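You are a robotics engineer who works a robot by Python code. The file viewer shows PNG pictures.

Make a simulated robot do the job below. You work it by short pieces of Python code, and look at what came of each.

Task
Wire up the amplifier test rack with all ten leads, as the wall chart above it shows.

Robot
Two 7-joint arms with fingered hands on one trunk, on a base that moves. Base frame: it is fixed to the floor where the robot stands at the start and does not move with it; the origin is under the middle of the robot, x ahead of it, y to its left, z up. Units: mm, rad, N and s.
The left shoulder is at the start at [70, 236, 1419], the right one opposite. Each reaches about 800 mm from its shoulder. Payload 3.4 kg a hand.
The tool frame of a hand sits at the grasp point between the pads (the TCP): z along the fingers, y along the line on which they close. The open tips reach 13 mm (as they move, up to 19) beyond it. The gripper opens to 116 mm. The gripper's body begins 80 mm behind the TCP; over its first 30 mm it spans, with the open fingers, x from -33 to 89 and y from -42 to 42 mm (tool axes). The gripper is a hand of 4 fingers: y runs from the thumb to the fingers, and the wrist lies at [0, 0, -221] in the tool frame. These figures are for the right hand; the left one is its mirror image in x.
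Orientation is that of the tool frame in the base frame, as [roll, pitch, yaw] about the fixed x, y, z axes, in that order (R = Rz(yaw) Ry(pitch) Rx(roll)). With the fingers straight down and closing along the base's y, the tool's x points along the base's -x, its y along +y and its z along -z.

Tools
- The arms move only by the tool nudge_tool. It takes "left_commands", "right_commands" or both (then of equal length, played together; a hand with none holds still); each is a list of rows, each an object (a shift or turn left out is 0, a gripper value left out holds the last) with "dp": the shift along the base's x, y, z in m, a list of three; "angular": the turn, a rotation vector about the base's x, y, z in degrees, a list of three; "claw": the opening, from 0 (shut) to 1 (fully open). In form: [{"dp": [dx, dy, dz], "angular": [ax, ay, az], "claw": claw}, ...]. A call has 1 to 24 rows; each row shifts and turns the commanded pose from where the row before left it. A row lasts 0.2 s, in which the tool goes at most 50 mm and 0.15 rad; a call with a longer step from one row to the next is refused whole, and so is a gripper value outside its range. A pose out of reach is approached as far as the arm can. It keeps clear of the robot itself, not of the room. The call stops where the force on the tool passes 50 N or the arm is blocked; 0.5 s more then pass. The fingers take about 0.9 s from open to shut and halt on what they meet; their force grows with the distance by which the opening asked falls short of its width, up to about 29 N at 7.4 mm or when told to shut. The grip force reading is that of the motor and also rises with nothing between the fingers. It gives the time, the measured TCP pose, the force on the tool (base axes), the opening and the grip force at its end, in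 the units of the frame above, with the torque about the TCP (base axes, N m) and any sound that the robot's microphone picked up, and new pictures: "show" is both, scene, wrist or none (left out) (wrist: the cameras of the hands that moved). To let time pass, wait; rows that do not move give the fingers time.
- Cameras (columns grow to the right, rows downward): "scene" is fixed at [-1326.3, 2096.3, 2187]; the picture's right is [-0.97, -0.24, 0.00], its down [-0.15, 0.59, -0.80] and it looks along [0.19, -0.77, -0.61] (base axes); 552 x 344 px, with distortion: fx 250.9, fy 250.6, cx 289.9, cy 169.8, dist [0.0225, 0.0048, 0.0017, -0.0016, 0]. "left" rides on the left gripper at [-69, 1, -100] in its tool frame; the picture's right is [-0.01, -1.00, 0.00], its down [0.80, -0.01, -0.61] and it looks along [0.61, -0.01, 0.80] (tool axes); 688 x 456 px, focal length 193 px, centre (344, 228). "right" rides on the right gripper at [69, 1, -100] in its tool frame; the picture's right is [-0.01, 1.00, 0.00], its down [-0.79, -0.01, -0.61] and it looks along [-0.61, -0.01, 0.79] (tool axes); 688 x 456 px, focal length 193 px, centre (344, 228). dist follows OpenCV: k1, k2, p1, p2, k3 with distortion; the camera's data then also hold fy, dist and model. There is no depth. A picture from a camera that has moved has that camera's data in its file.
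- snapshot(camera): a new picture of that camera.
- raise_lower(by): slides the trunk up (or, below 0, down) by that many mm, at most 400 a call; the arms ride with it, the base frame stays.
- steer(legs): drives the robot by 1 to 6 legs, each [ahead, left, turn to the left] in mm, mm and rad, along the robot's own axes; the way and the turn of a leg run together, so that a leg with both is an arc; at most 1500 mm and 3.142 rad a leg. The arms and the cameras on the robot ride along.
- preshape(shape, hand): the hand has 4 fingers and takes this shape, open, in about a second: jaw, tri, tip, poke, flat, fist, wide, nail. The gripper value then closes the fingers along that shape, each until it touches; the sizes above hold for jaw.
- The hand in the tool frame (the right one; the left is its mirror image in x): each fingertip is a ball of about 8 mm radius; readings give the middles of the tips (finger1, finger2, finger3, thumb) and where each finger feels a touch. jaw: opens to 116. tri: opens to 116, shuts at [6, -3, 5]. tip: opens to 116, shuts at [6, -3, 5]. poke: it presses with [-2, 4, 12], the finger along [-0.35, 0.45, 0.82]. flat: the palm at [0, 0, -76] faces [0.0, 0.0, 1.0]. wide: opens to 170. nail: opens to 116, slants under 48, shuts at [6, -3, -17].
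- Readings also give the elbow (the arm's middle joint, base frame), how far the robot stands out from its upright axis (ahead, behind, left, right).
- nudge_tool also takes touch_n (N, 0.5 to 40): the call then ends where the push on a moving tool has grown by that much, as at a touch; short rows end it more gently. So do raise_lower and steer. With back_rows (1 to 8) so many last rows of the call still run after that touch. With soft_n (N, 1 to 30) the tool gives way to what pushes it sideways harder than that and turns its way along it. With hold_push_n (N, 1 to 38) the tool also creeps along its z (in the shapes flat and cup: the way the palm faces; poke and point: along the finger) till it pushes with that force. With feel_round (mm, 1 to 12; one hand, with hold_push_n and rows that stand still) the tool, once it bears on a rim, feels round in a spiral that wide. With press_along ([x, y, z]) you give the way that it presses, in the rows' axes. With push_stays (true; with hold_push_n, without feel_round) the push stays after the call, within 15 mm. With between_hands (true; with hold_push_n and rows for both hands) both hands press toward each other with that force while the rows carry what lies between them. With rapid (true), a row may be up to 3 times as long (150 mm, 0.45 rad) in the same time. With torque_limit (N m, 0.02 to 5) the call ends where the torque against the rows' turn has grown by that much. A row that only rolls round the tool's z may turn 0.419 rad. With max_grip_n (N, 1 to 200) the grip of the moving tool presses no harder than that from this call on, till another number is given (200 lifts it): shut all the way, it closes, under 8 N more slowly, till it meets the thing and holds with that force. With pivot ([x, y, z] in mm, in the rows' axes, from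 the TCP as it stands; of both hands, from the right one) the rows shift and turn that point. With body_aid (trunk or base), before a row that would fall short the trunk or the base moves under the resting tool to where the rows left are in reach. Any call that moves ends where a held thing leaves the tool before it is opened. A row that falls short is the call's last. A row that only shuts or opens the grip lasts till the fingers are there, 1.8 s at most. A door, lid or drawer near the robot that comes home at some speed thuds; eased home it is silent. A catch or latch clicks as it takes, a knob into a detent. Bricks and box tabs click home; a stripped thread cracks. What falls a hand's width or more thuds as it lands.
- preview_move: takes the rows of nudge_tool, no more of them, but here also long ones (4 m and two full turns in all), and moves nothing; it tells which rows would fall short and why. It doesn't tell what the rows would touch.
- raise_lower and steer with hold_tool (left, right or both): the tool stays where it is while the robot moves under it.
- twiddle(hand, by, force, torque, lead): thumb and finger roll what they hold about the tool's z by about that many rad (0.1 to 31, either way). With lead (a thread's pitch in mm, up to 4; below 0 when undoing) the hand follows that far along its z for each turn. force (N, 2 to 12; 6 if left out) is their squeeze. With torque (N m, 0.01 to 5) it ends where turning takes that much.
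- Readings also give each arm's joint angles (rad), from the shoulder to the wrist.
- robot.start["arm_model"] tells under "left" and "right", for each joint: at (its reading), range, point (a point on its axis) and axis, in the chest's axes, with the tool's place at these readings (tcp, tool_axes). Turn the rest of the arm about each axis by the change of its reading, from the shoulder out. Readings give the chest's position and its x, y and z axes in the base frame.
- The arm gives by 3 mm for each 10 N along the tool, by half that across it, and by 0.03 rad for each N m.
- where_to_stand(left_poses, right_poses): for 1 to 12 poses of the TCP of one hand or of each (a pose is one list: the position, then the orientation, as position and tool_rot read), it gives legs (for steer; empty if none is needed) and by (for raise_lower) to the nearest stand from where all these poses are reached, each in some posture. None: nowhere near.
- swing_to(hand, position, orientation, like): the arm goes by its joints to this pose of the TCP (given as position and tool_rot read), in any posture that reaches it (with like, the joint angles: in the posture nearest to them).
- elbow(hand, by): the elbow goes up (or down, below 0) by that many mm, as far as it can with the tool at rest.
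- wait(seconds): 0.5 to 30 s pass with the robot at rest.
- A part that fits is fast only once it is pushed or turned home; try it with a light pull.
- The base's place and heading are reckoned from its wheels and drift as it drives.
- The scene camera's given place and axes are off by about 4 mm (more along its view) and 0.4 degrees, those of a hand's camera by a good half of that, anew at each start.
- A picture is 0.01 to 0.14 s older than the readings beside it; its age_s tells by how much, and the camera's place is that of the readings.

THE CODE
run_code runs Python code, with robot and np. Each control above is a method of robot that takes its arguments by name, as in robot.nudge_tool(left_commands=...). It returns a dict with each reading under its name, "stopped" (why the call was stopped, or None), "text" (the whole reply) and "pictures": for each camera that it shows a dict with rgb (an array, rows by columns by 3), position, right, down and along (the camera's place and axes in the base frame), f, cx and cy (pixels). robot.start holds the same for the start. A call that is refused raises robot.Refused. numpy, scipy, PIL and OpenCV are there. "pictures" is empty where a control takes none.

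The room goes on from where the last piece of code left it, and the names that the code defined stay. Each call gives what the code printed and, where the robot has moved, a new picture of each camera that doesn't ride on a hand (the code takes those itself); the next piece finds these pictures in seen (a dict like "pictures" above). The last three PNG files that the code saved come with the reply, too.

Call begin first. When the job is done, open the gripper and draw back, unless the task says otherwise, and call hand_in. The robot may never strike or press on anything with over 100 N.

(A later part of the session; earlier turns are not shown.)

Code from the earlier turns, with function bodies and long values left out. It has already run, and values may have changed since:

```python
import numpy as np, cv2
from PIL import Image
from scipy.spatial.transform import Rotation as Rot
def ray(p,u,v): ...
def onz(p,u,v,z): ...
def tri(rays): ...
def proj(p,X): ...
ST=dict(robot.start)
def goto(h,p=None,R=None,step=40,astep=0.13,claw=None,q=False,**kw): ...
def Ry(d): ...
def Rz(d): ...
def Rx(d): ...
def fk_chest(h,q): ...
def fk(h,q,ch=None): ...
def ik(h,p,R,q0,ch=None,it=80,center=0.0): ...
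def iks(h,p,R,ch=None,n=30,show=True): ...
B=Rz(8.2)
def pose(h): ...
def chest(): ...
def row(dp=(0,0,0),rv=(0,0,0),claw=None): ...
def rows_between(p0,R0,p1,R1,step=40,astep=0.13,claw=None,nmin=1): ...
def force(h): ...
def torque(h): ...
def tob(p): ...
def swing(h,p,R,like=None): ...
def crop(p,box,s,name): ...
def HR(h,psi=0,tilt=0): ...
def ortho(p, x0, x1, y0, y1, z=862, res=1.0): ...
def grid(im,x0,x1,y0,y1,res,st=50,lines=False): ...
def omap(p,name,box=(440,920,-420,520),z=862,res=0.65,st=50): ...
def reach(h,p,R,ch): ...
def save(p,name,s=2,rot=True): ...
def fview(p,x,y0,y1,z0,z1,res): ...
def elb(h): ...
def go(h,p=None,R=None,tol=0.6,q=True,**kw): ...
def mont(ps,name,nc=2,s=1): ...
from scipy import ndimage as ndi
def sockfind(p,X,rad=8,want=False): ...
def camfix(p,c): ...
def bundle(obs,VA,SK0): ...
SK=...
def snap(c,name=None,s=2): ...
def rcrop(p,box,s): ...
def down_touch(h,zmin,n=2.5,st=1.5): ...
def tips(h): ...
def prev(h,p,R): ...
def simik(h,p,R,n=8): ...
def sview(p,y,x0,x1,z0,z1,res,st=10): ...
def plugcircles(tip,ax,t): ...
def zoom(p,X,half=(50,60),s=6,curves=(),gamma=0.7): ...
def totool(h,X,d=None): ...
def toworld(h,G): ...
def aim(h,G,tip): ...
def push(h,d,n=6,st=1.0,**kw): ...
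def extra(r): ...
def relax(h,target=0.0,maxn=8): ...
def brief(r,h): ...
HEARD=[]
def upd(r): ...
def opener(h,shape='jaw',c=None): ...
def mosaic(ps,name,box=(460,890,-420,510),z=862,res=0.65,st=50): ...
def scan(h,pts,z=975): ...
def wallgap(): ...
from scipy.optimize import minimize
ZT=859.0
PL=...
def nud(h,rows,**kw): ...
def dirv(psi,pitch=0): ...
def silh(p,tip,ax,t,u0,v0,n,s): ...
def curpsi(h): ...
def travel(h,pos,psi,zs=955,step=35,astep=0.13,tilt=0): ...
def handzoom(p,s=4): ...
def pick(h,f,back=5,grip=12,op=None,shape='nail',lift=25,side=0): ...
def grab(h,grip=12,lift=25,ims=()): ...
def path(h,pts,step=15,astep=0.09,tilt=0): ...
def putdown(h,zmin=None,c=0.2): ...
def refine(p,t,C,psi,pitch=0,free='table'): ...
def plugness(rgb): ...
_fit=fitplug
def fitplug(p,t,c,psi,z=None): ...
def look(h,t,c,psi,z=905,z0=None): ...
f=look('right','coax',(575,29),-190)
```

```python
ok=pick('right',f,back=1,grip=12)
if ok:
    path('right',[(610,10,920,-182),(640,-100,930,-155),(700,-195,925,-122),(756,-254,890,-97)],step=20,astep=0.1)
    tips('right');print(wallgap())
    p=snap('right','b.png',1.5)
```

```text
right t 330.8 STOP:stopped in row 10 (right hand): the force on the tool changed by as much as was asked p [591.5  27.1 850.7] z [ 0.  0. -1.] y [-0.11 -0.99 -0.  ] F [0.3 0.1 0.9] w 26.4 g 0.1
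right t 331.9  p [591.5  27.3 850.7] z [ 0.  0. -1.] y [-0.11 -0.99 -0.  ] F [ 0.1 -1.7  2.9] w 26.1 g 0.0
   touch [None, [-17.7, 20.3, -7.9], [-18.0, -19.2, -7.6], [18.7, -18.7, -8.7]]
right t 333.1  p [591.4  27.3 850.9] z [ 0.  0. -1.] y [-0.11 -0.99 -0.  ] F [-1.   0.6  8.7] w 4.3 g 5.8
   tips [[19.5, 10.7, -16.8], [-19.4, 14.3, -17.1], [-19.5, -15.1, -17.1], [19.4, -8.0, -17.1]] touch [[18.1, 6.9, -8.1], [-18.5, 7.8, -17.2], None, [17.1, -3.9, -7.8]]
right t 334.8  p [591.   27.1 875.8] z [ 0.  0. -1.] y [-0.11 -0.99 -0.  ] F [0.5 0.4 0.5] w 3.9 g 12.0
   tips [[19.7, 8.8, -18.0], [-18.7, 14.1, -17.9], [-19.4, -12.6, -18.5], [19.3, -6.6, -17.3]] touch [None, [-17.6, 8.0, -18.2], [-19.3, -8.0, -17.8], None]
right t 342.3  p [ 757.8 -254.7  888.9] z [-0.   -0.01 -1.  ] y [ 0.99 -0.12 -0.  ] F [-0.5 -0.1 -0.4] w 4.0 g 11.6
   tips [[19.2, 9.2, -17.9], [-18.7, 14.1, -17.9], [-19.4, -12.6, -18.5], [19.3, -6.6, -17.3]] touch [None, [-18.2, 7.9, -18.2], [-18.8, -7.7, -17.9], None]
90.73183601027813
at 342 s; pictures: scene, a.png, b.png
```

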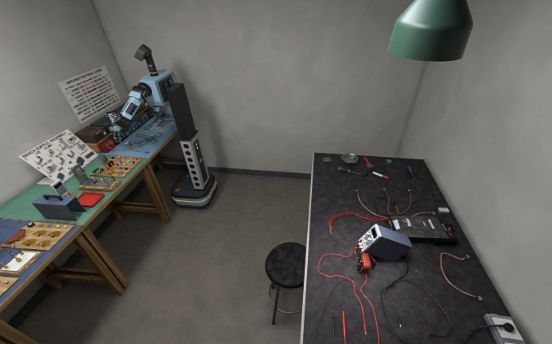

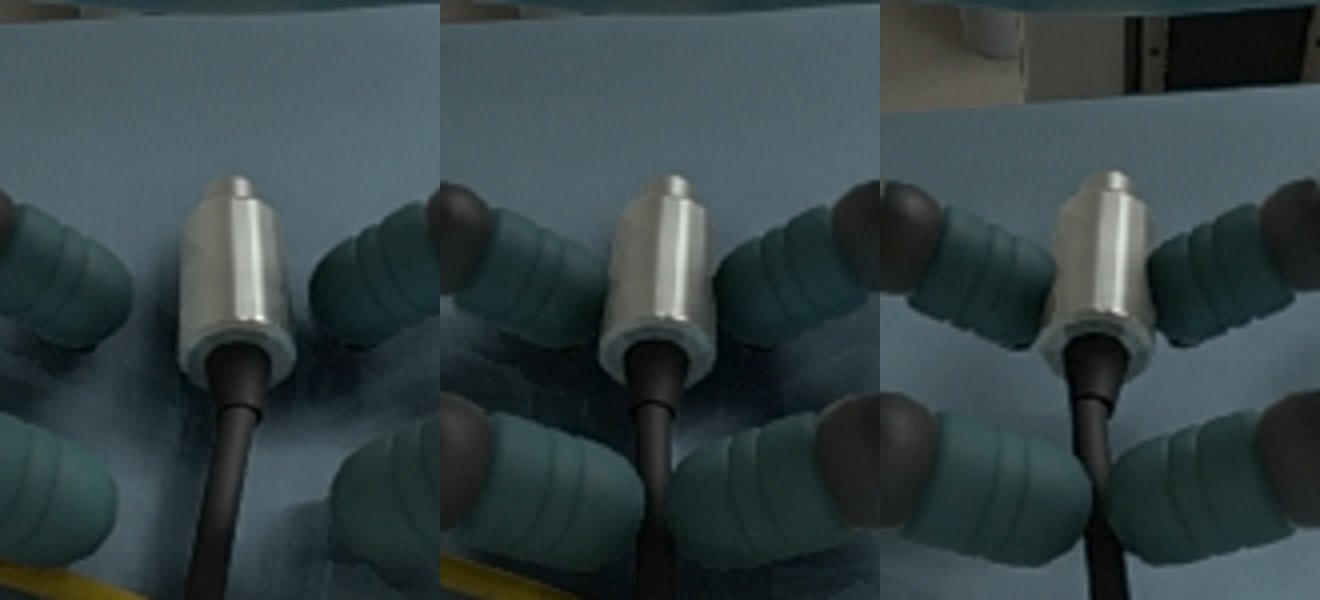

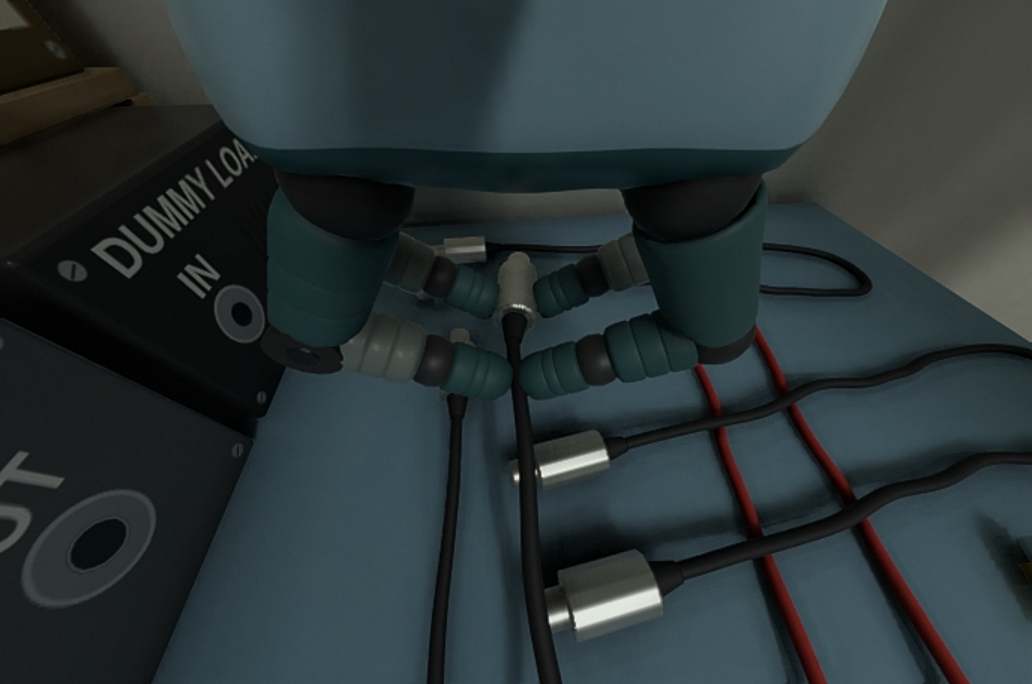

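```python
go('right',[752,-261,875],tol=3,step=10)
putdown('right',zmin=854,c=0.22)
nud('right',[row(claw=1.0)])
travel('right',[800,-200,975],0)
M=scan('right',[(810,-200),(820,-50),(720,-60),(720,80),(820,100)])
mosaic(M,'a.png',box=(540,890,-400,300),res=0.55)
```

```text
right t 346.2 STOP:stopped in row 8 (right hand): the force on the tool changed by as much as was asked p [ 752.1 -260.5  856.2] z [-0.   -0.01 -1.  ] y [ 0.99 -0.12 -0.  ] F [ 0.9  1.  -0.3] w 4.0 g 11.9
right t 349.8  p [ 751.  -260.3  918.9] z [-0.   -0.01 -1.  ] y [ 0.99 -0.12 -0.  ] F [-0.3 -0.3 -0.4] w 25.5 g 0.0
at 366 s; pictures: scene, a.png
```

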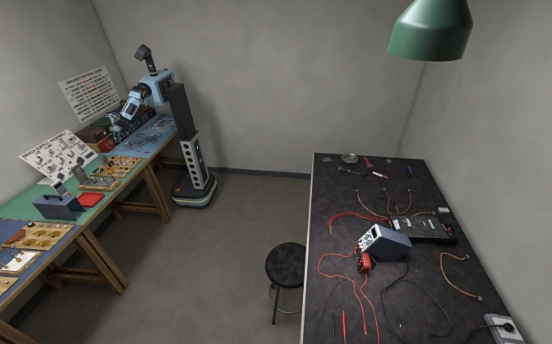

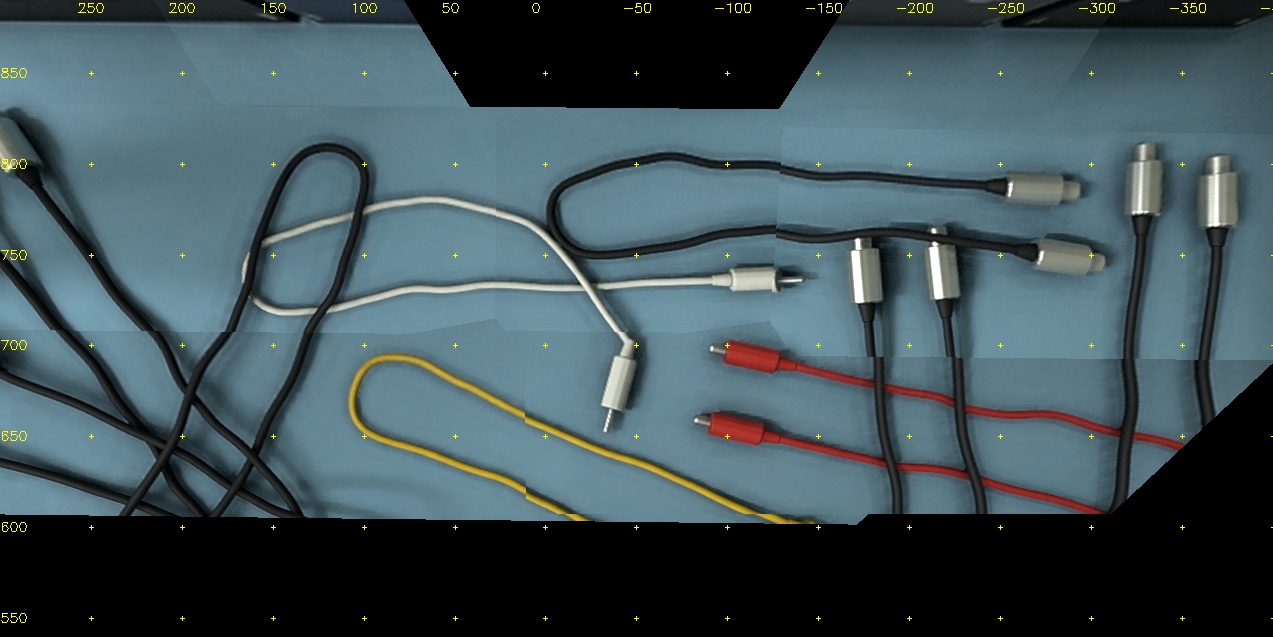

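```python
def sidecam(hv,sock,off=145,ylim=None):
    X=SK[sock];s=1 if hv=='right' else -1
    up=X[2]>950;y=X[1]-s*off
    if ylim is not None: y=min(y,ylim) if hv=='right' else max(y,ylim)
    pos=np.array([850 if up else 792,y,1020 if up else 928])
    if ST[hv+'_shape']!='jaw' or ST[hv+'_width']<100: upd(robot.preshape(shape='jaw',hand=hv))
    travel(hv,[pos[0]-15,pos[1],pos[2]+25],s*82,tilt=40)
    go(hv,pos,HR(hv,s*82,40),tol=4,q=False)
travel('right',[740,-20,990],0)
f=look('left','coax',(808,288),35)
Image.fromarray(f['im']).save('b.png')
```

```text
coarse [808.63 289.5  867.6 ] 34.3
plug [803.67 285.85 867.6 ] 34.7 score 0.47
at 371 s; pictures: scene, b.png
```

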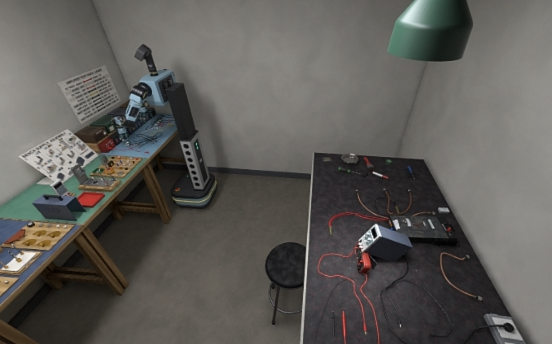

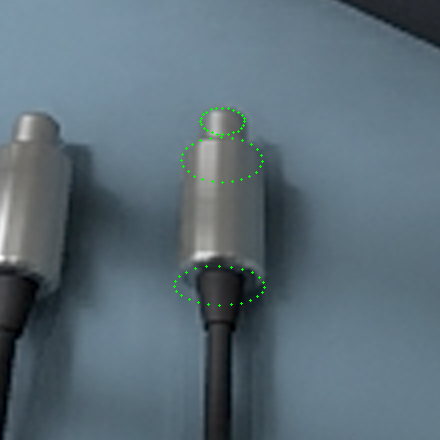

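```python
print(pick('left',f,back=5,grip=14,op=0.2))
```

```text
left t 378.7 STOP:stopped in row 10 (left hand): the force on the tool changed by as much as was asked p [783.2 272.1 854.8] z [-0.  0. -1.] y [ 0.57 -0.82 -0.01] F [-0.4 -0.4  0.7] w 22.9 g 0.0
left t 379.9  p [782.3 271.1 852. ] z [-0.01  0.   -1.  ] y [ 0.57 -0.82 -0.01] F [-0.5 -0.3  1.9] w 22.7 g 0.1
   touch [None, None, [18.1, -40.3, -22.0], None]
left t 382.2  p [782.9 271.2 850.4] z [-0.01  0.   -1.  ] y [ 0.57 -0.82 -0.  ] F [-0.5 -0.3  4.5] w 1.6 g 13.9
   tips [[-18.9, 6.3, -16.9], [19.3, 12.9, -18.8], [18.9, -12.3, -18.1], [-19.0, -6.9, -16.9]] touch [None, [19.1, 8.4, -16.9], [18.9, -7.6, -17.9], [-18.3, -2.0, -11.0]]
left t 383.5  p [782.3 271.  874.3] z [-0.01  0.   -1.  ] y [ 0.57 -0.82 -0.  ] F [-0.2 -0.4 -1.1] w 1.6 g 14.4
   tips [[-18.9, 6.3, -16.9], [19.3, 12.9, -18.8], [18.9, -12.3, -18.1], [-19.0, -6.9, -16.9]] touch [None, [19.4, 7.1, -18.4], [18.8, -7.7, -18.1], None]
True
at 384 s; pictures: scene, a.png
```

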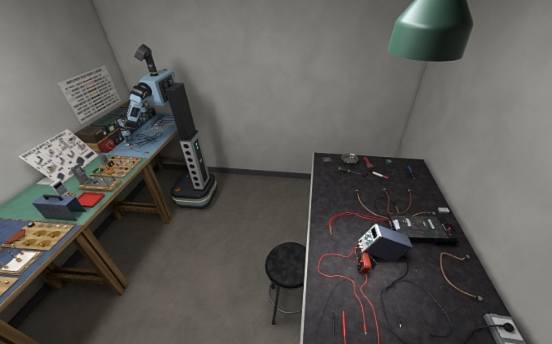

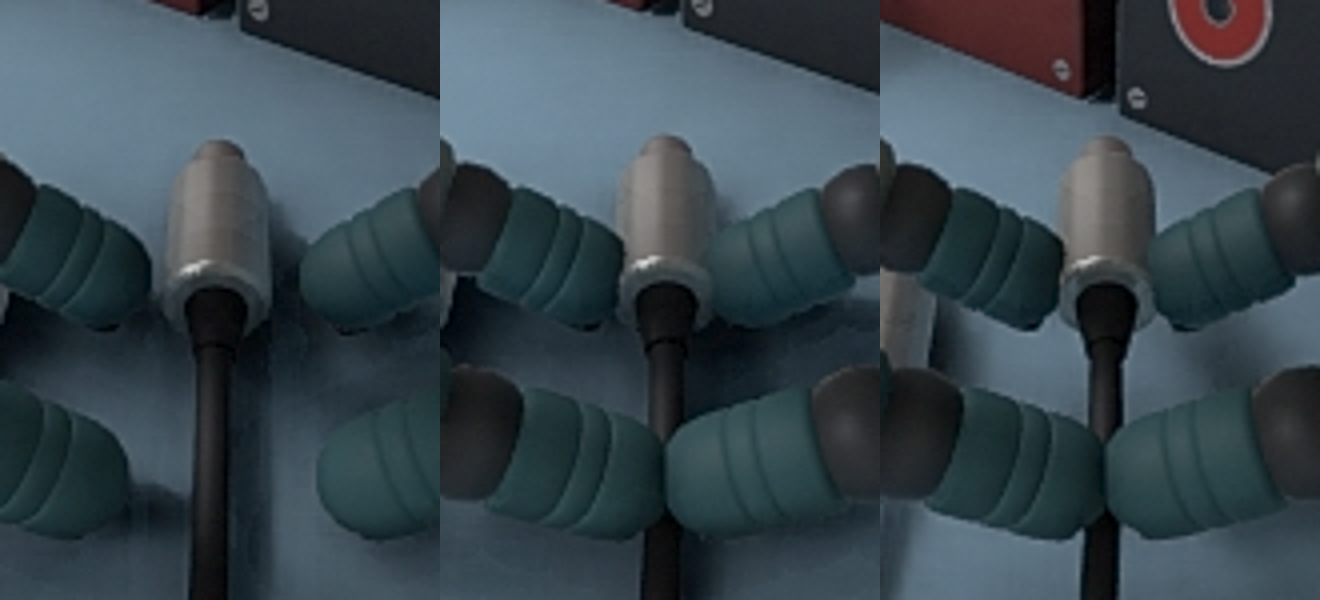

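```python
CUR={}
def nominal(h,t,back=5,pitch=0,dz=None,dy=0,yaw=0,dx=0):
    m=PL[t];s=1 if h=='left' else -1
    zc=-7.8-m['r']-0.5 if dz is None else dz
    R0=HR(h,0);ax=R0.T@dirv(yaw,pitch)
    pin=np.array([19*s,0,zc])+R0.T@np.array([0,dy,0])
    return (pin+ax*(back+dx+m['L']/2+m['pl']),ax)
def views(h,hv,t,sock,G=None,side=True):
    G=G or CUR['G'];X=SK[sock];tip,ax=toworld(h,G);cs=plugcircles(tip,ax,t)
    p=snap(h);ring=X+np.array([[0,12.8*np.cos(a),12.8*np.sin(a)] for a in np.linspace(0,6.283,25)])
    ims=[zoom(p,tip-ax*8,half=(40,50),s=6,curves=cs+[ring])];CUR['p']=p
    if side:
        pr=snap(hv);CUR['pr']=pr;x0,x1,z0,z1=X[0]-80,X[0]+10,X[2]-30,X[2]+30;res=0.1
        im=sview(pr,tip[1],x0,x1,z0,z1,res)[:600]
        for c in cs+[ring]:
            o=pr['position'];k=(tip[1]-o[1])/(c[:,1]-o[1]);w=o+(c-o)*k[:,None]
            for q in w: cv2.circle(im,(int(round((q[0]-x0)/res)),int(round((z1-q[2])/res))),1,(0,255,0),-1)
        ims.append(im)
    Image.fromarray(np.hstack(ims)).save('a.png')
    print('tip-socket',(tip-X).round(1),'axis',ax.round(3))
def present(h,t,sock,G,d=12):
    CUR.update(h=h,t=t,sock=sock,G=G)
    pp,RR=aim(h,G,SK[sock]-[d,0,0]);go(h,pp,RR,step=10,astep=0.06,tol=0.8);brief(ST,h)
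path('left',[(785,250,895,20),(795,211,885,0)],step=15)
present('left','coax','radio_ant',nominal('left','coax'))
sidecam('right','radio_ant')
views('left','right','coax','radio_ant')
```

```text
left t 385.6  p [796.2 211.  885.9] z [-0.   -0.01 -1.  ] y [ 0.   -1.    0.01] F [ 0.6 -0.5 -0.5] w 1.2 g 14.1
left t 387.6  p [818.3 211.  879.6] z [ 0.01  0.   -1.  ] y [-0. -1. -0.] F [ 0.2 -0.3 -0.3] w 1.2 g 14.0
   elbow guard 38 -> 65
right t 395.9  p [793.1  67.1 927.8] z [ 0.08  0.64 -0.77] y [-0.99  0.14  0.01] F [-0.2 -0.6  0. ] w 115.5 g 0.1
   q [0.394, 0.534, -0.888, 1.396, 1.302, -0.894, -2.679] elbow [ 526. -228. 1199.]
tip-socket [-10.4  -0.4   0.7] axis [ 1.   -0.    0.01]
at 396 s; pictures: scene, a.png
```

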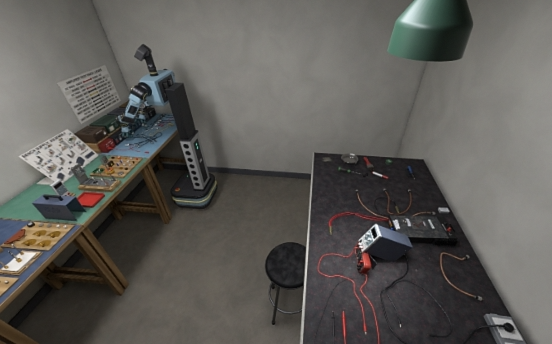

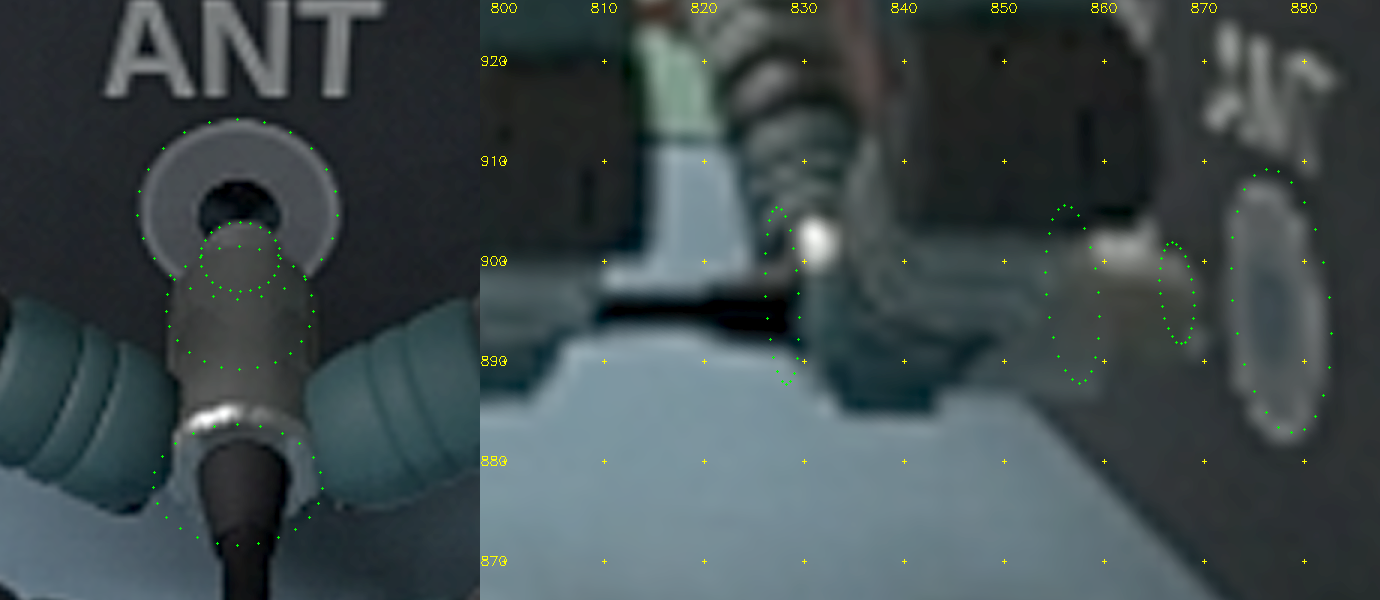

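```python
def depth(h): return (toworld(h,CUR['G'])[0]-SK[CUR['sock']])
def insert(h,corr=(0,0),fmax=15,over=5):
    m=PL[CUR['t']];n0=len(HEARD);d=depth(h)
    k=max(1,int((-2.5-d[0])/2.5))
    r=nud(h,[row([(-2.5-d[0])/k,corr[0]/k,corr[1]/k])]*k+[row()]*2,touch_n=5)
    print('  d',depth(h).round(1),'F',force(h).round(1))
    for i in range(18):
        F=force(h);lat=np.where(np.abs(F)>1.2,np.clip(F*0.15,-0.5,0.5),0)
        r=nud(h,[row([1,lat[1],lat[2]]),row([1,0,0]),row(),row(),row()])
        print('  d',depth(h).round(1),'F',force(h).round(1),'g',ST[h+'_grip_force'],r['stopped'] or '')
        if len(HEARD)>n0:
            r=nud(h,[row([1,0,0]),row(),row(),row()]);print('  d',depth(h).round(1),'F',force(h).round(1));return True
        if r['stopped'] or force(h)[0]<-fmax or depth(h)[0]>m['pl']+over: break
    return False
ok=insert('left',(0.3,-0.5));print(ok)
views('left','right','coax','radio_ant')
```

```text
d [-4.6  0.3  0.6] F [-0.3  0.5  0.5]
  d [-2.  -0.4 -0.3] F [-0.8 -1.3  0.1] g 14.2 
  d [ 1.2 -0.2  1.2] F [-1.3 -0.2 -0.1] g 13.6 
  d [ 1.7 -0.6  0.4] F [-2.8  0.7  0.8] g 14.0 
  d [ 2.  -1.2  0.1] F [-6.3 -1.2 -0.5] g 14.0 
  d [ 3.4 -1.7 -0.3] F [-9.7 -2.3 -0.2] g 14.5 
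  d [ 4.2 -1.5 -0.8] F [-11.6  -0.1   1. ] g 14.4 
   >>> heard snap at 405.2
  d [7.1 0.2 0. ] F [-9.3 -0.2 -0.1] g 14.3 
  d [ 8.4 -1.5 -1.4] F [-10.   -0.1   0.8]
True
tip-socket [ 8.4 -1.5 -1.4] axis [ 1. -0.  0.]
at 406 s; pictures: scene, a.png
```

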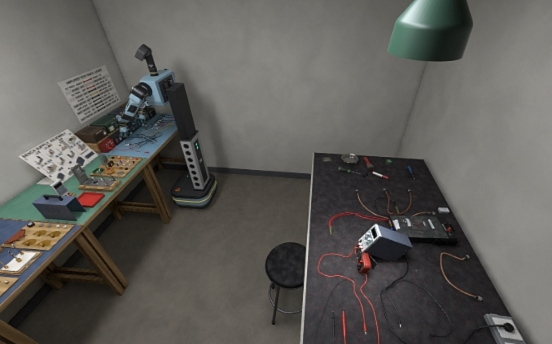

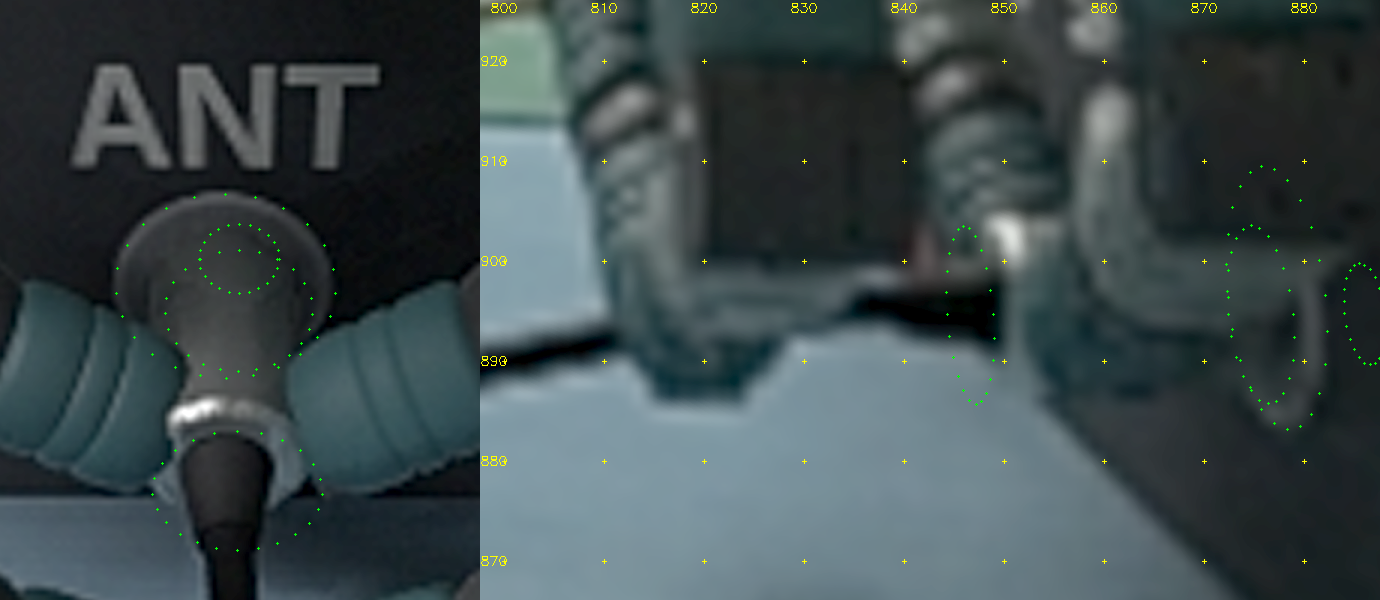

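```python
def release(h,pull=3,check=True):
    t=CUR['t'];sock=CUR['sock'];m=PL[t]
    if pull:
        relax(h,0);x0=pose(h)[0][0];relax(h,pull);print('   pull moved',round(pose(h)[0][0]-x0,1))
    relax(h,0)
    op=(2*m['r']+8)/116
    nud(h,[row(claw=op*0.7),row(claw=op),row()])
    nud(h,[row([0,0,6])]*4+[row([-2,0,12])]*2)
    if check: return seatview(h,sock,t)
def seatview(h,sock,t,name='b.png'):
    X=SK[sock];p=snap(h);o=sockfind(p,X,rad=4)
    if o is not None and np.linalg.norm(o[0]-X)<2.5: X=o[0]
    ring=X+np.array([[0,12.8*np.cos(a),12.8*np.sin(a)] for a in np.linspace(0,6.283,25)])
    im=zoom(p,X-[12,0,0],half=(45,45),s=6,curves=plugcircles(X+[PL[t]['pl'],0,0],np.array([1.,0,0]),t)[1:]+[ring])
    if name: Image.fromarray(im).save(name)
    return im
PL['coax']=dict(r=8.4,L=27.5,pr=4.9,pl=10.5)
release('left')
```

```text
left t 407.0  p [836.6 210.  878.2] z [-0.  0. -1.] y [-0. -1. -0.] F [-0.3  0.   0.3] w 0.9 g 13.2
left t 407.9  p [835.8 209.7 879.1] z [-0.  0. -1.] y [-0. -1. -0.] F [ 2.1 -0.1  0. ] w 0.9 g 14.0
   pull moved -0.8
left t 409.7  p [835.9 209.8 879.2] z [-0.  0. -1.] y [-0. -1. -0.] F [ 0.6 -1.4  0.2] w 0.9 g 14.1
at 413 s; pictures: scene, b.png
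```

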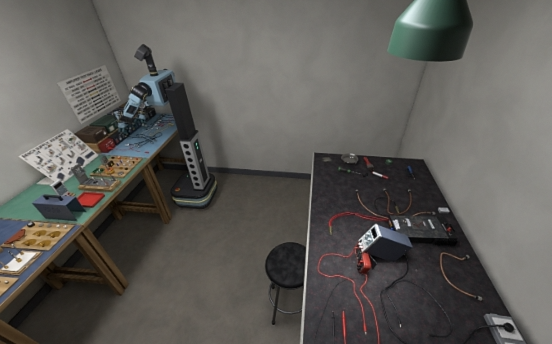

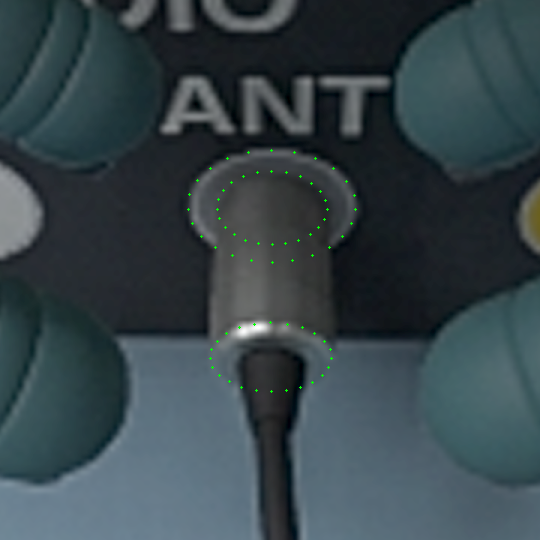

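```python
nud('left',[row(claw=1.0)])
travel('left',[720,470,1010],0)
q,err,m,el=reach('right',[588,240,851],HR('right',-213),chest());print(q,err,m,el)
go('right',[740,60,975],HR('right',40,10),tol=5)
travel('right',[680,100,960],-150);brief(ST,'right');print(ST['right_joint angles'])
prev('right',[588,240,905],HR('right',-213))
```

```text
[ 0.58 -0.16 -1.74  1.11  0.64 -1.23 -2.61] 2.0787845860024874e-13 0.24009494242854584 [ 557.54  -37.25 1195.3 ]
right t 429.0  p [679.6 101.1 975.5] z [ 0. -0. -1.] y [ 0.5  -0.87  0.  ] F [ 0.9 -0.4 -0.3] w 115.5 g 0.0
[-0.087, -0.141, -0.571, 1.822, -0.176, -1.819, 1.562]
right hand would fall short: row 5, 6 (row 5: the arm would meet the robot's body; short by 6.0 mm and 0.035 rad; another posture of the arm reaches the last pose; with body_aid the robot looks for a place from which the rows are in reach)
at 429 s; pictures: scene
```

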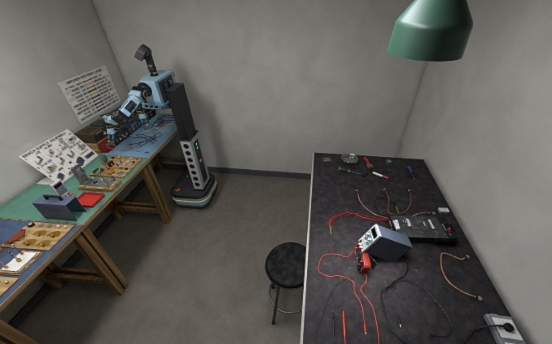

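```python
upd(robot.elbow(hand='right',by=50));print(ST['right_joint angles'],elb('right'),wallgap())
if prev('right',[588,240,905],HR('right',-213)):
    f=look('right','coax',(573,252),-213);print(ST['right_joint angles'],elb('right'))
    Image.fromarray(f['im']).save('b.png');save(f['p'],'c.png',1.3)
    prev('right',[592,238,850],HR('right',-213))
```

```text
[0.543, 0.37, -1.244, 1.824, 0.623, -1.649, 2.286] [ 562.18 -185.58 1195.8 ] 174.88081793153412
right hand would fall short: row 6 (row 6: the arm would meet the robot's body; short by 31.0 mm and 0.192 rad; another posture of the arm reaches the last pose; with body_aid the robot looks for a place from which the rows are in reach)
at 430 s; pictures: scene
```

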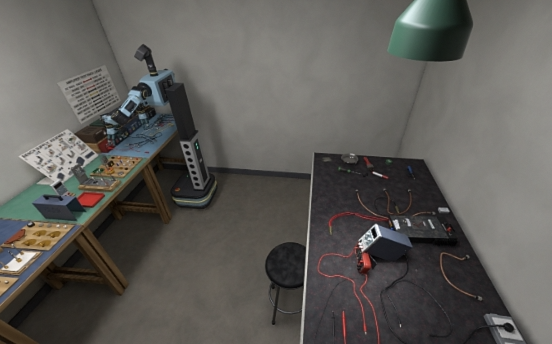

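```python
def base(x,y,hold=None):
    rx,ry,hd=ST['robot x, y, heading'];d=B@np.array([x,y,0.])-[rx,ry,0];d=Rz(-np.degrees(hd))@d
    kw={'hold_tool':hold} if hold else {}
    r=upd(robot.steer(legs=[[float(d[0]),float(d[1]),float(np.radians(8.2)-hd)]],**kw))
    r=upd(robot.wait(seconds=0.5)) if not r['stopped'] else r
    print('base',(B.T@np.r_[ST['robot x, y, heading'][:2],0]).round(1),r['stopped'],'L',pose('left')[0].round(),'R',pose('right')[0].round())
upd(robot.elbow(hand='right',by=-30));print(ST['right_joint angles'])
base(250,200)
if prev('right',[588,240,905],HR('right',-213)):
    f=look('right','coax',(573,252),-213);print(ST['right_joint angles'],elb('right'))
    Image.fromarray(f['im']).save('b.png');save(f['p'],'c.png',1.3)
    prev('right',[592,238,850],HR('right',-213))
```

```text
[0.328, 0.272, -1.016, 1.819, 0.428, -1.751, 2.103]
base [250.5 198.2   0. ] None L [ 622.  541. 1011.] R [582. 171. 973.]
every row is in reach
  coarse [568.67 252.22 867.4 ] -211.4
plug [573.96 249.03 867.4 ] -211.0 score 0.47
[0.159, -0.12, -0.857, 1.382, 0.042, -1.578, 3.007] [ 381.49   15.35 1156.3 ]
right hand would fall short: row 1 (row 1: the arm would meet the robot's body; short by 10.0 mm and 0.0 rad; another posture of the arm reaches the last pose; with body_aid the robot looks for a place from which the rows are in reach)
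at 438 s; pictures: scene, b.png, c.png
```

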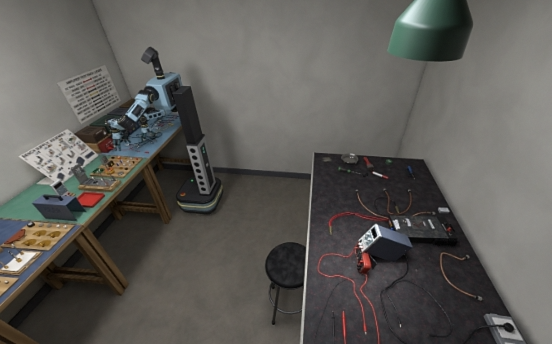

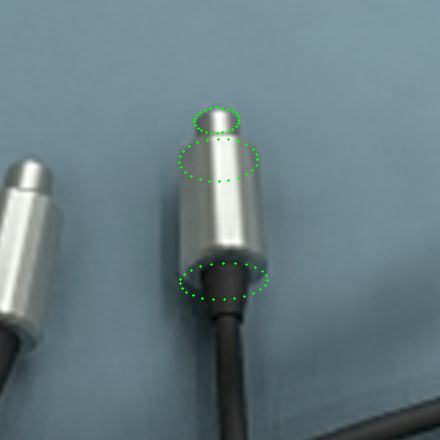

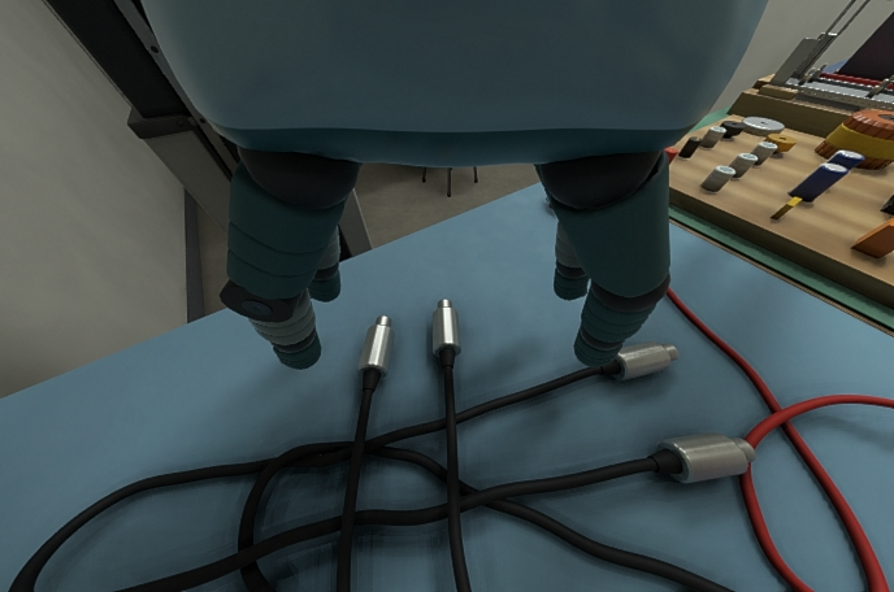

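```python
base(245,310,hold='both');print(ST['right_joint angles'])
f=look('right','coax',(574,249),-211);print(ST['right_joint angles'],elb('right'))
Image.fromarray(f['im']).save('b.png')
if prev('right',[594,237,850],HR('right',-211)):
    print(pick('right',f,back=4,grip=14,op=0.2))
```

```text
base [246.7 306.8   0. ] None L [ 622.  539. 1010.] R [581. 243. 907.]
[0.045, 0.161, -0.717, 1.674, 0.15, -1.6, 2.868]
  coarse [567.04 250.42 867.4 ] -211.4
plug [572.08 247.31 867.4 ] -211.5 score 0.48
[0.047, 0.145, -0.702, 1.655, 0.143, -1.597, 2.819] [ 350.87   52.49 1146.7 ]
every row is in reach
right t 448.6 STOP:stopped in row 9 (right hand): the force on the tool changed by as much as was asked p [592.2 235.9 856.6] z [-0. -0. -1.] y [-0.52 -0.85  0.  ] F [-0.5 -1.   1.7] w 23.1 g 0.0
right t 449.7  p [592.1 236.  856.2] z [-0. -0. -1.] y [-0.52 -0.86  0.  ] F [-0.3  0.7  2.5] w 23.1 g 0.1
   touch [None, [-18.4, 36.0, -21.2], None, None]
NOT ON THE MAT
False
at 450 s; pictures: scene, b.png, a.png
```

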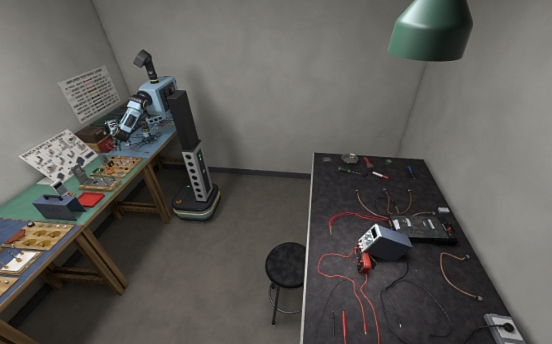

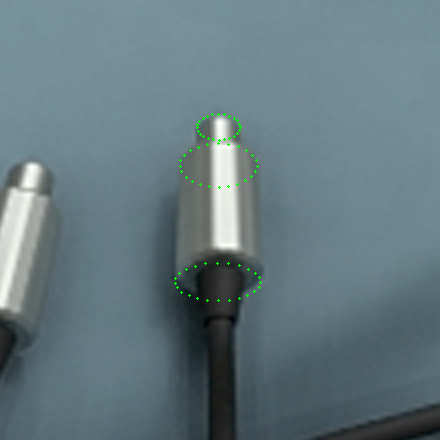

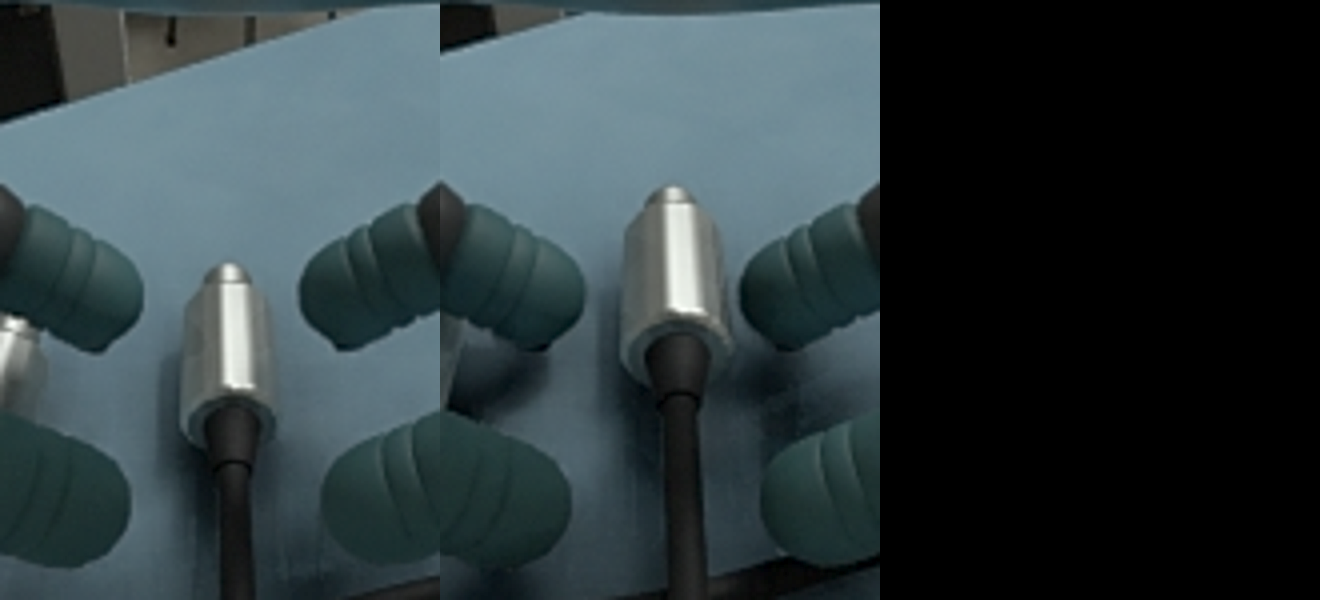

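```python
def sidestep(h,dy,dfw=0):
    R=pose(h)[1];d=R[:,1]*dy+R[:,0]*dfw*(1 if h=='left' else -1)
    nud(h,[row(d/4)]*4)
    r=nud(h,[row()]*8,hold_push_n=4);brief(r,h);print('   touch',ST.get(h+'_touch'))
    return snap(h)
p1=sidestep('right',-8,0)
if pose('right')[0][2]<853: print(grab('right',14,25,[p1]))
else: mont([handzoom(p1)],'a.png',3)
```

```text
right t 453.1  p [594.7 240.4 856.1] z [ 0. -0. -1.] y [-0.52 -0.85 -0.  ] F [-3.3 -4.3  4.7] w 23.3 g 0.1
   touch None
at 453 s; pictures: scene, a.png
```

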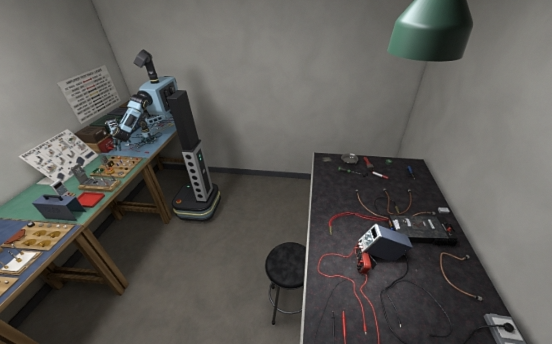

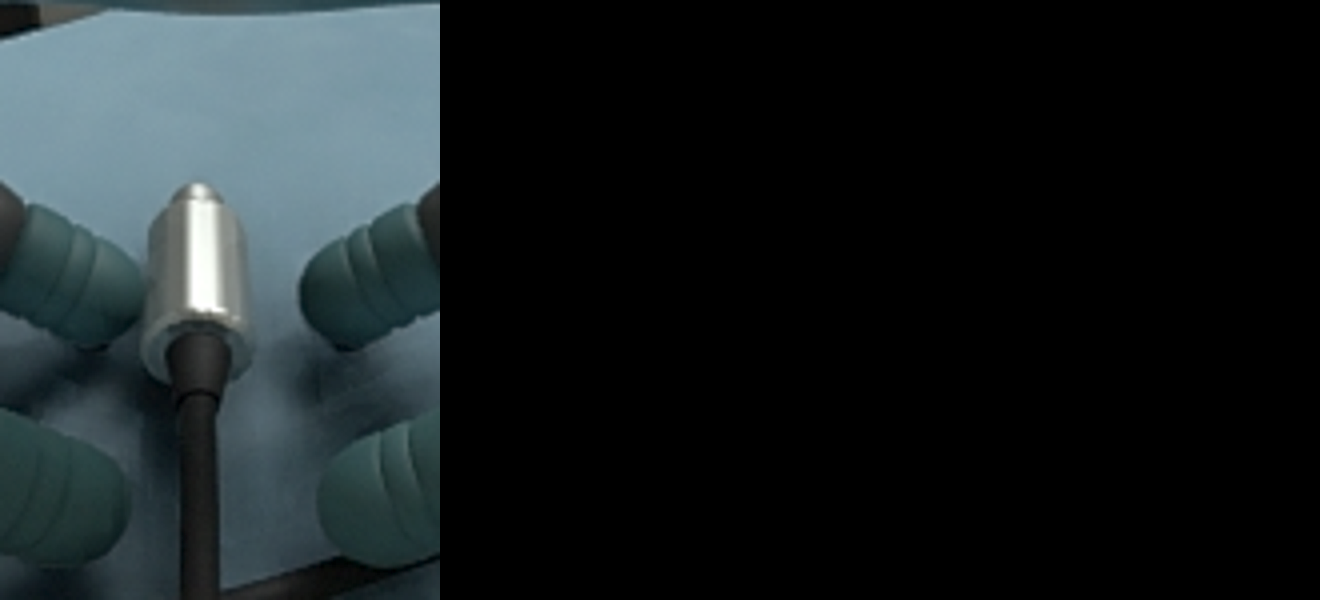

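```python
def toolmove(h,fw=0,dy=0,up=0,n=3):
    R=pose(h)[1];d=R[:,1]*dy+R[:,0]*fw*(1 if h=='left' else -1)+[0,0,up]
    return nud(h,[row(d/n)]*n)
toolmove('right',0,3,4);toolmove('right',5,3,0)
r=down_touch('right',850,n=2,st=1.5)
r=nud('right',[row(claw=0.0)]+[row()]*2,max_grip_n=8);brief(r,'right');tips('right')
toolmove('right',0,0,4);toolmove('right',22,-14,0,5);tips('right')
p0=snap('right')
r=down_touch('right',851,n=2,st=1.5)
nud('right',[row(claw=0.14),row(claw=0.22),row()])
toolmove('right',-5,0,3)
p1=snap('right');f=refine(p1,'coax',pose('right')[0]*[1,1,0]+dirv(-211)*23+[0,0,ZT+8.4],-211);print(f['c'],f['psi'],pose('right')[0])
mont([handzoom(p0)[:440],handzoom(p1)[:440],f['im']],'a.png',3)
```

```text
right t 456.9 STOP:stopped in row 5 (right hand): the force on the tool changed by as much as was asked p [587.2 239.1 854.1] z [ 0. -0. -1.] y [-0.52 -0.85  0.  ] F [-1.1  0.7  1.3] w 23.1 g 0.1
right t 458.6  p [587.2 239.  853.8] z [ 0. -0. -1.] y [-0.52 -0.85  0.  ] F [0.3 0.2 0.4] w 3.2 g 7.8
   tips [[19.5, 9.0, -17.3], [-19.0, 12.6, -17.3], [-18.9, -13.1, -17.6], [19.4, -8.0, -17.0]] touch [None, [-18.3, 8.1, -17.3], [-19.3, -8.1, -18.0], None]
   tips [[19.5, 9.0, -17.3], [-19.0, 12.6, -17.3], [-18.9, -13.1, -17.6], [19.4, -8.0, -17.0]] touch [None, [-17.6, 7.4, -17.1], [-18.7, -8.1, -17.9], None]
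right t 462.6 STOP:stopped in row 5 (right hand): the force on the tool changed by as much as was asked p [577.4 262.6 853.7] z [ 0. -0. -1.] y [-0.52 -0.85  0.  ] F [ 0.4  0.2 -0.1] w 3.2 g 7.8
[563.76 270.04 867.4 ] -211.31167433326016 [581.36 260.24 855.3 ]
at 465 s; pictures: scene, a.png
```

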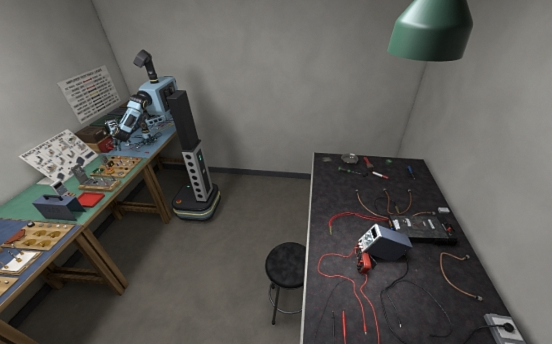

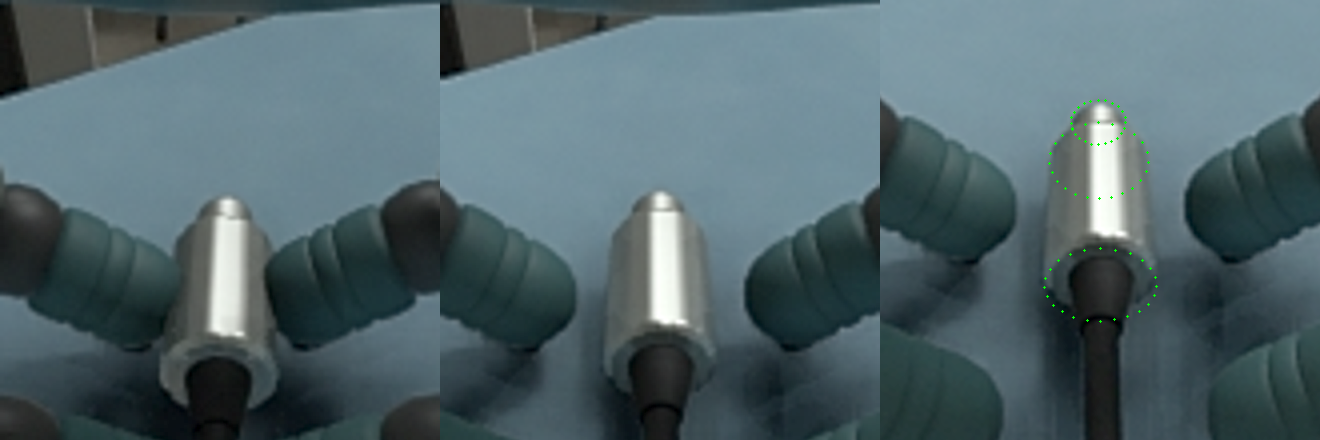

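```python
print(pick('right',f,back=4,grip=14,op=0.22))
```

```text
right t 470.1 STOP:stopped in row 10 (right hand): the force on the tool changed by as much as was asked p [584.  259.4 851.3] z [ 0. -0. -1.] y [-0.52 -0.85  0.  ] F [-0.4  1.   1.1] w 25.4 g 0.0
right t 471.4  p [583.9 259.2 851.3] z [ 0.  0. -1.] y [-0.52 -0.85 -0.  ] F [-1.  -0.3  5.1] w 25.9 g 0.0
   touch [None, [-19.9, 18.5, -7.8], [-19.9, -19.0, -8.0], [18.6, -18.9, -7.0]]
right t 472.6  p [586.2 259.1 852.5] z [ 0. -0. -1.] y [-0.52 -0.86  0.  ] F [0.5 1.2 5.1] w 4.3 g 11.0
   tips [[19.6, 10.1, -15.9], [-19.1, 15.7, -16.8], [-18.7, -16.4, -17.0], [18.7, -8.0, -15.8]] touch [[16.5, 6.2, -6.9], [-17.9, 8.6, -17.0], None, [20.3, -4.6, -6.7]]
right t 474.4  p [584.1 259.2 875. ] z [-0.01 -0.01 -1.  ] y [-0.52 -0.85  0.01] F [-0.1  0.3 -0.4] w 5.3 g 13.1
   tips [[19.0, 8.7, -17.9], [-18.9, 12.3, -18.3], [-19.1, -13.4, -17.9], [19.1, -8.8, -17.9]] touch [None, [-18.7, 8.4, -18.3], [-19.8, -7.5, -17.6], None]
True
at 474 s; pictures: scene, a.png
```

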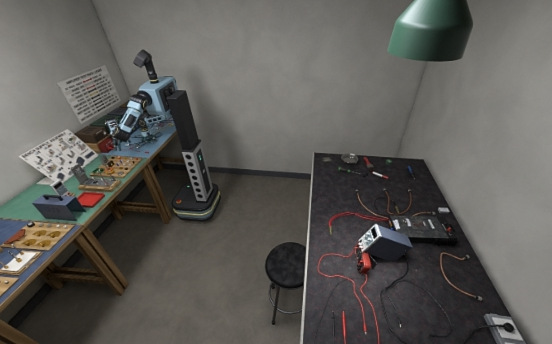

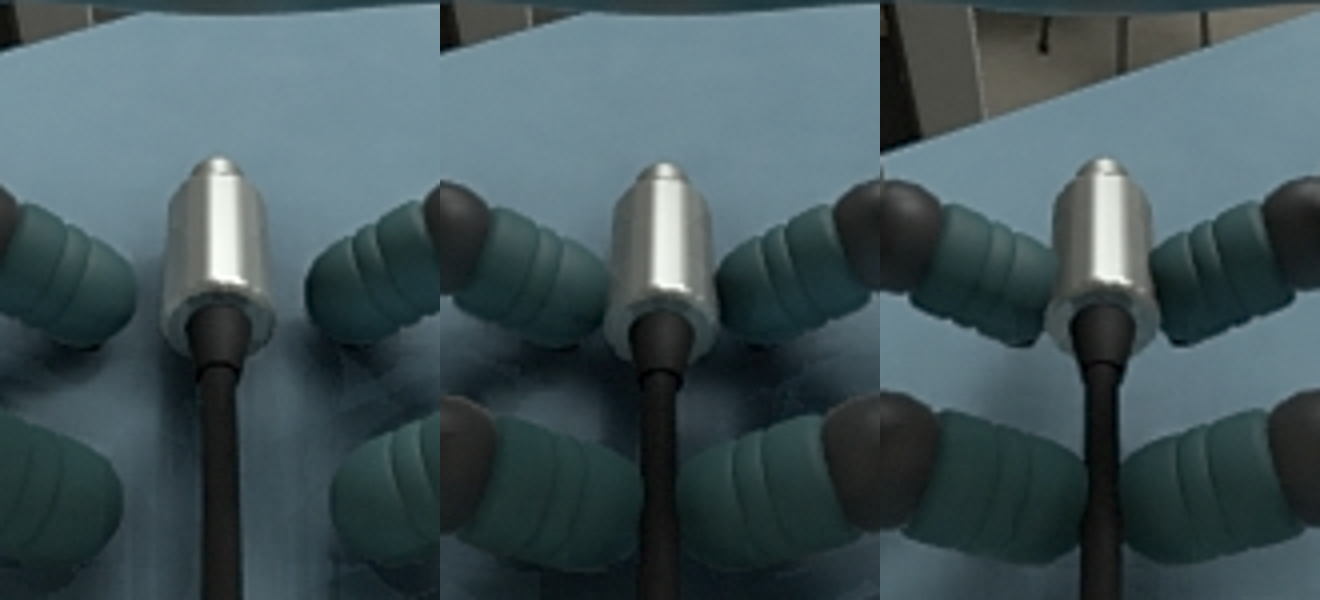

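```python
path('right',[(600,235,930,-208),(615,150,965,-185)],step=20)
base(250,130,hold='both')
path('right',[(620,60,965,-160),(660,-30,960,-120)],step=20)
base(350,130,hold='both')
path('right',[(725,-90,940,-65),(785,-135,900,0)],step=20);tips('right')
p=snap('right','b.png',1.3)
for k in('filt_in','filt_out','amp_out','amp_in'):
    o=sockfind(p,SK[k]);print(k,None if o is None else ((o[0]-SK[k]).round(1),round(o[2],2),round(o[3],2)))
```

```text
right t 477.6  p [616.7 149.7 964.8] z [ 0.    0.01 -1.  ] y [-0.08 -1.   -0.01] F [-0.1 -0.9 -0.4] w 5.3 g 14.0
base [250.6 131.6   0. ] None L [ 623.  540. 1010.] R [616. 151. 965.]
right t 486.3  p [661.4 -30.6 960.9] z [-0. -0. -1.] y [ 0.87 -0.5  -0.  ] F [-0.8  0.4 -0.5] w 5.3 g 14.2
base [347.5 130.7   0. ] None L [ 622.  538. 1010.] R [661. -30. 959.]
right t 498.2  p [ 784.4 -135.9  900.6] z [-0.  0. -1.] y [0. 1. 0.] F [ 0.2  0.6 -0.2] w 5.2 g 13.7
   tips [[19.0, 8.7, -17.9], [-18.9, 12.3, -18.3], [-19.1, -13.4, -17.9], [19.1, -8.8, -17.9]] touch [None, [-18.7, 8.0, -17.9], [-19.0, -7.6, -18.5], None]
filt_in (array([ 0. , -2.5, -1.4]), np.float64(0.03), np.float32(0.71))
filt_out (array([ 0. , -2. , -0.7]), np.float64(0.36), np.float32(1.63))
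amp_out (array([ 0. , -5.1,  0.2]), np.float64(0.35), np.float32(1.67))
amp_in (array([ 0. , -0.8,  8. ]), np.float64(0.28), np.float32(1.74))
at 498 s; pictures: scene, b.png
```

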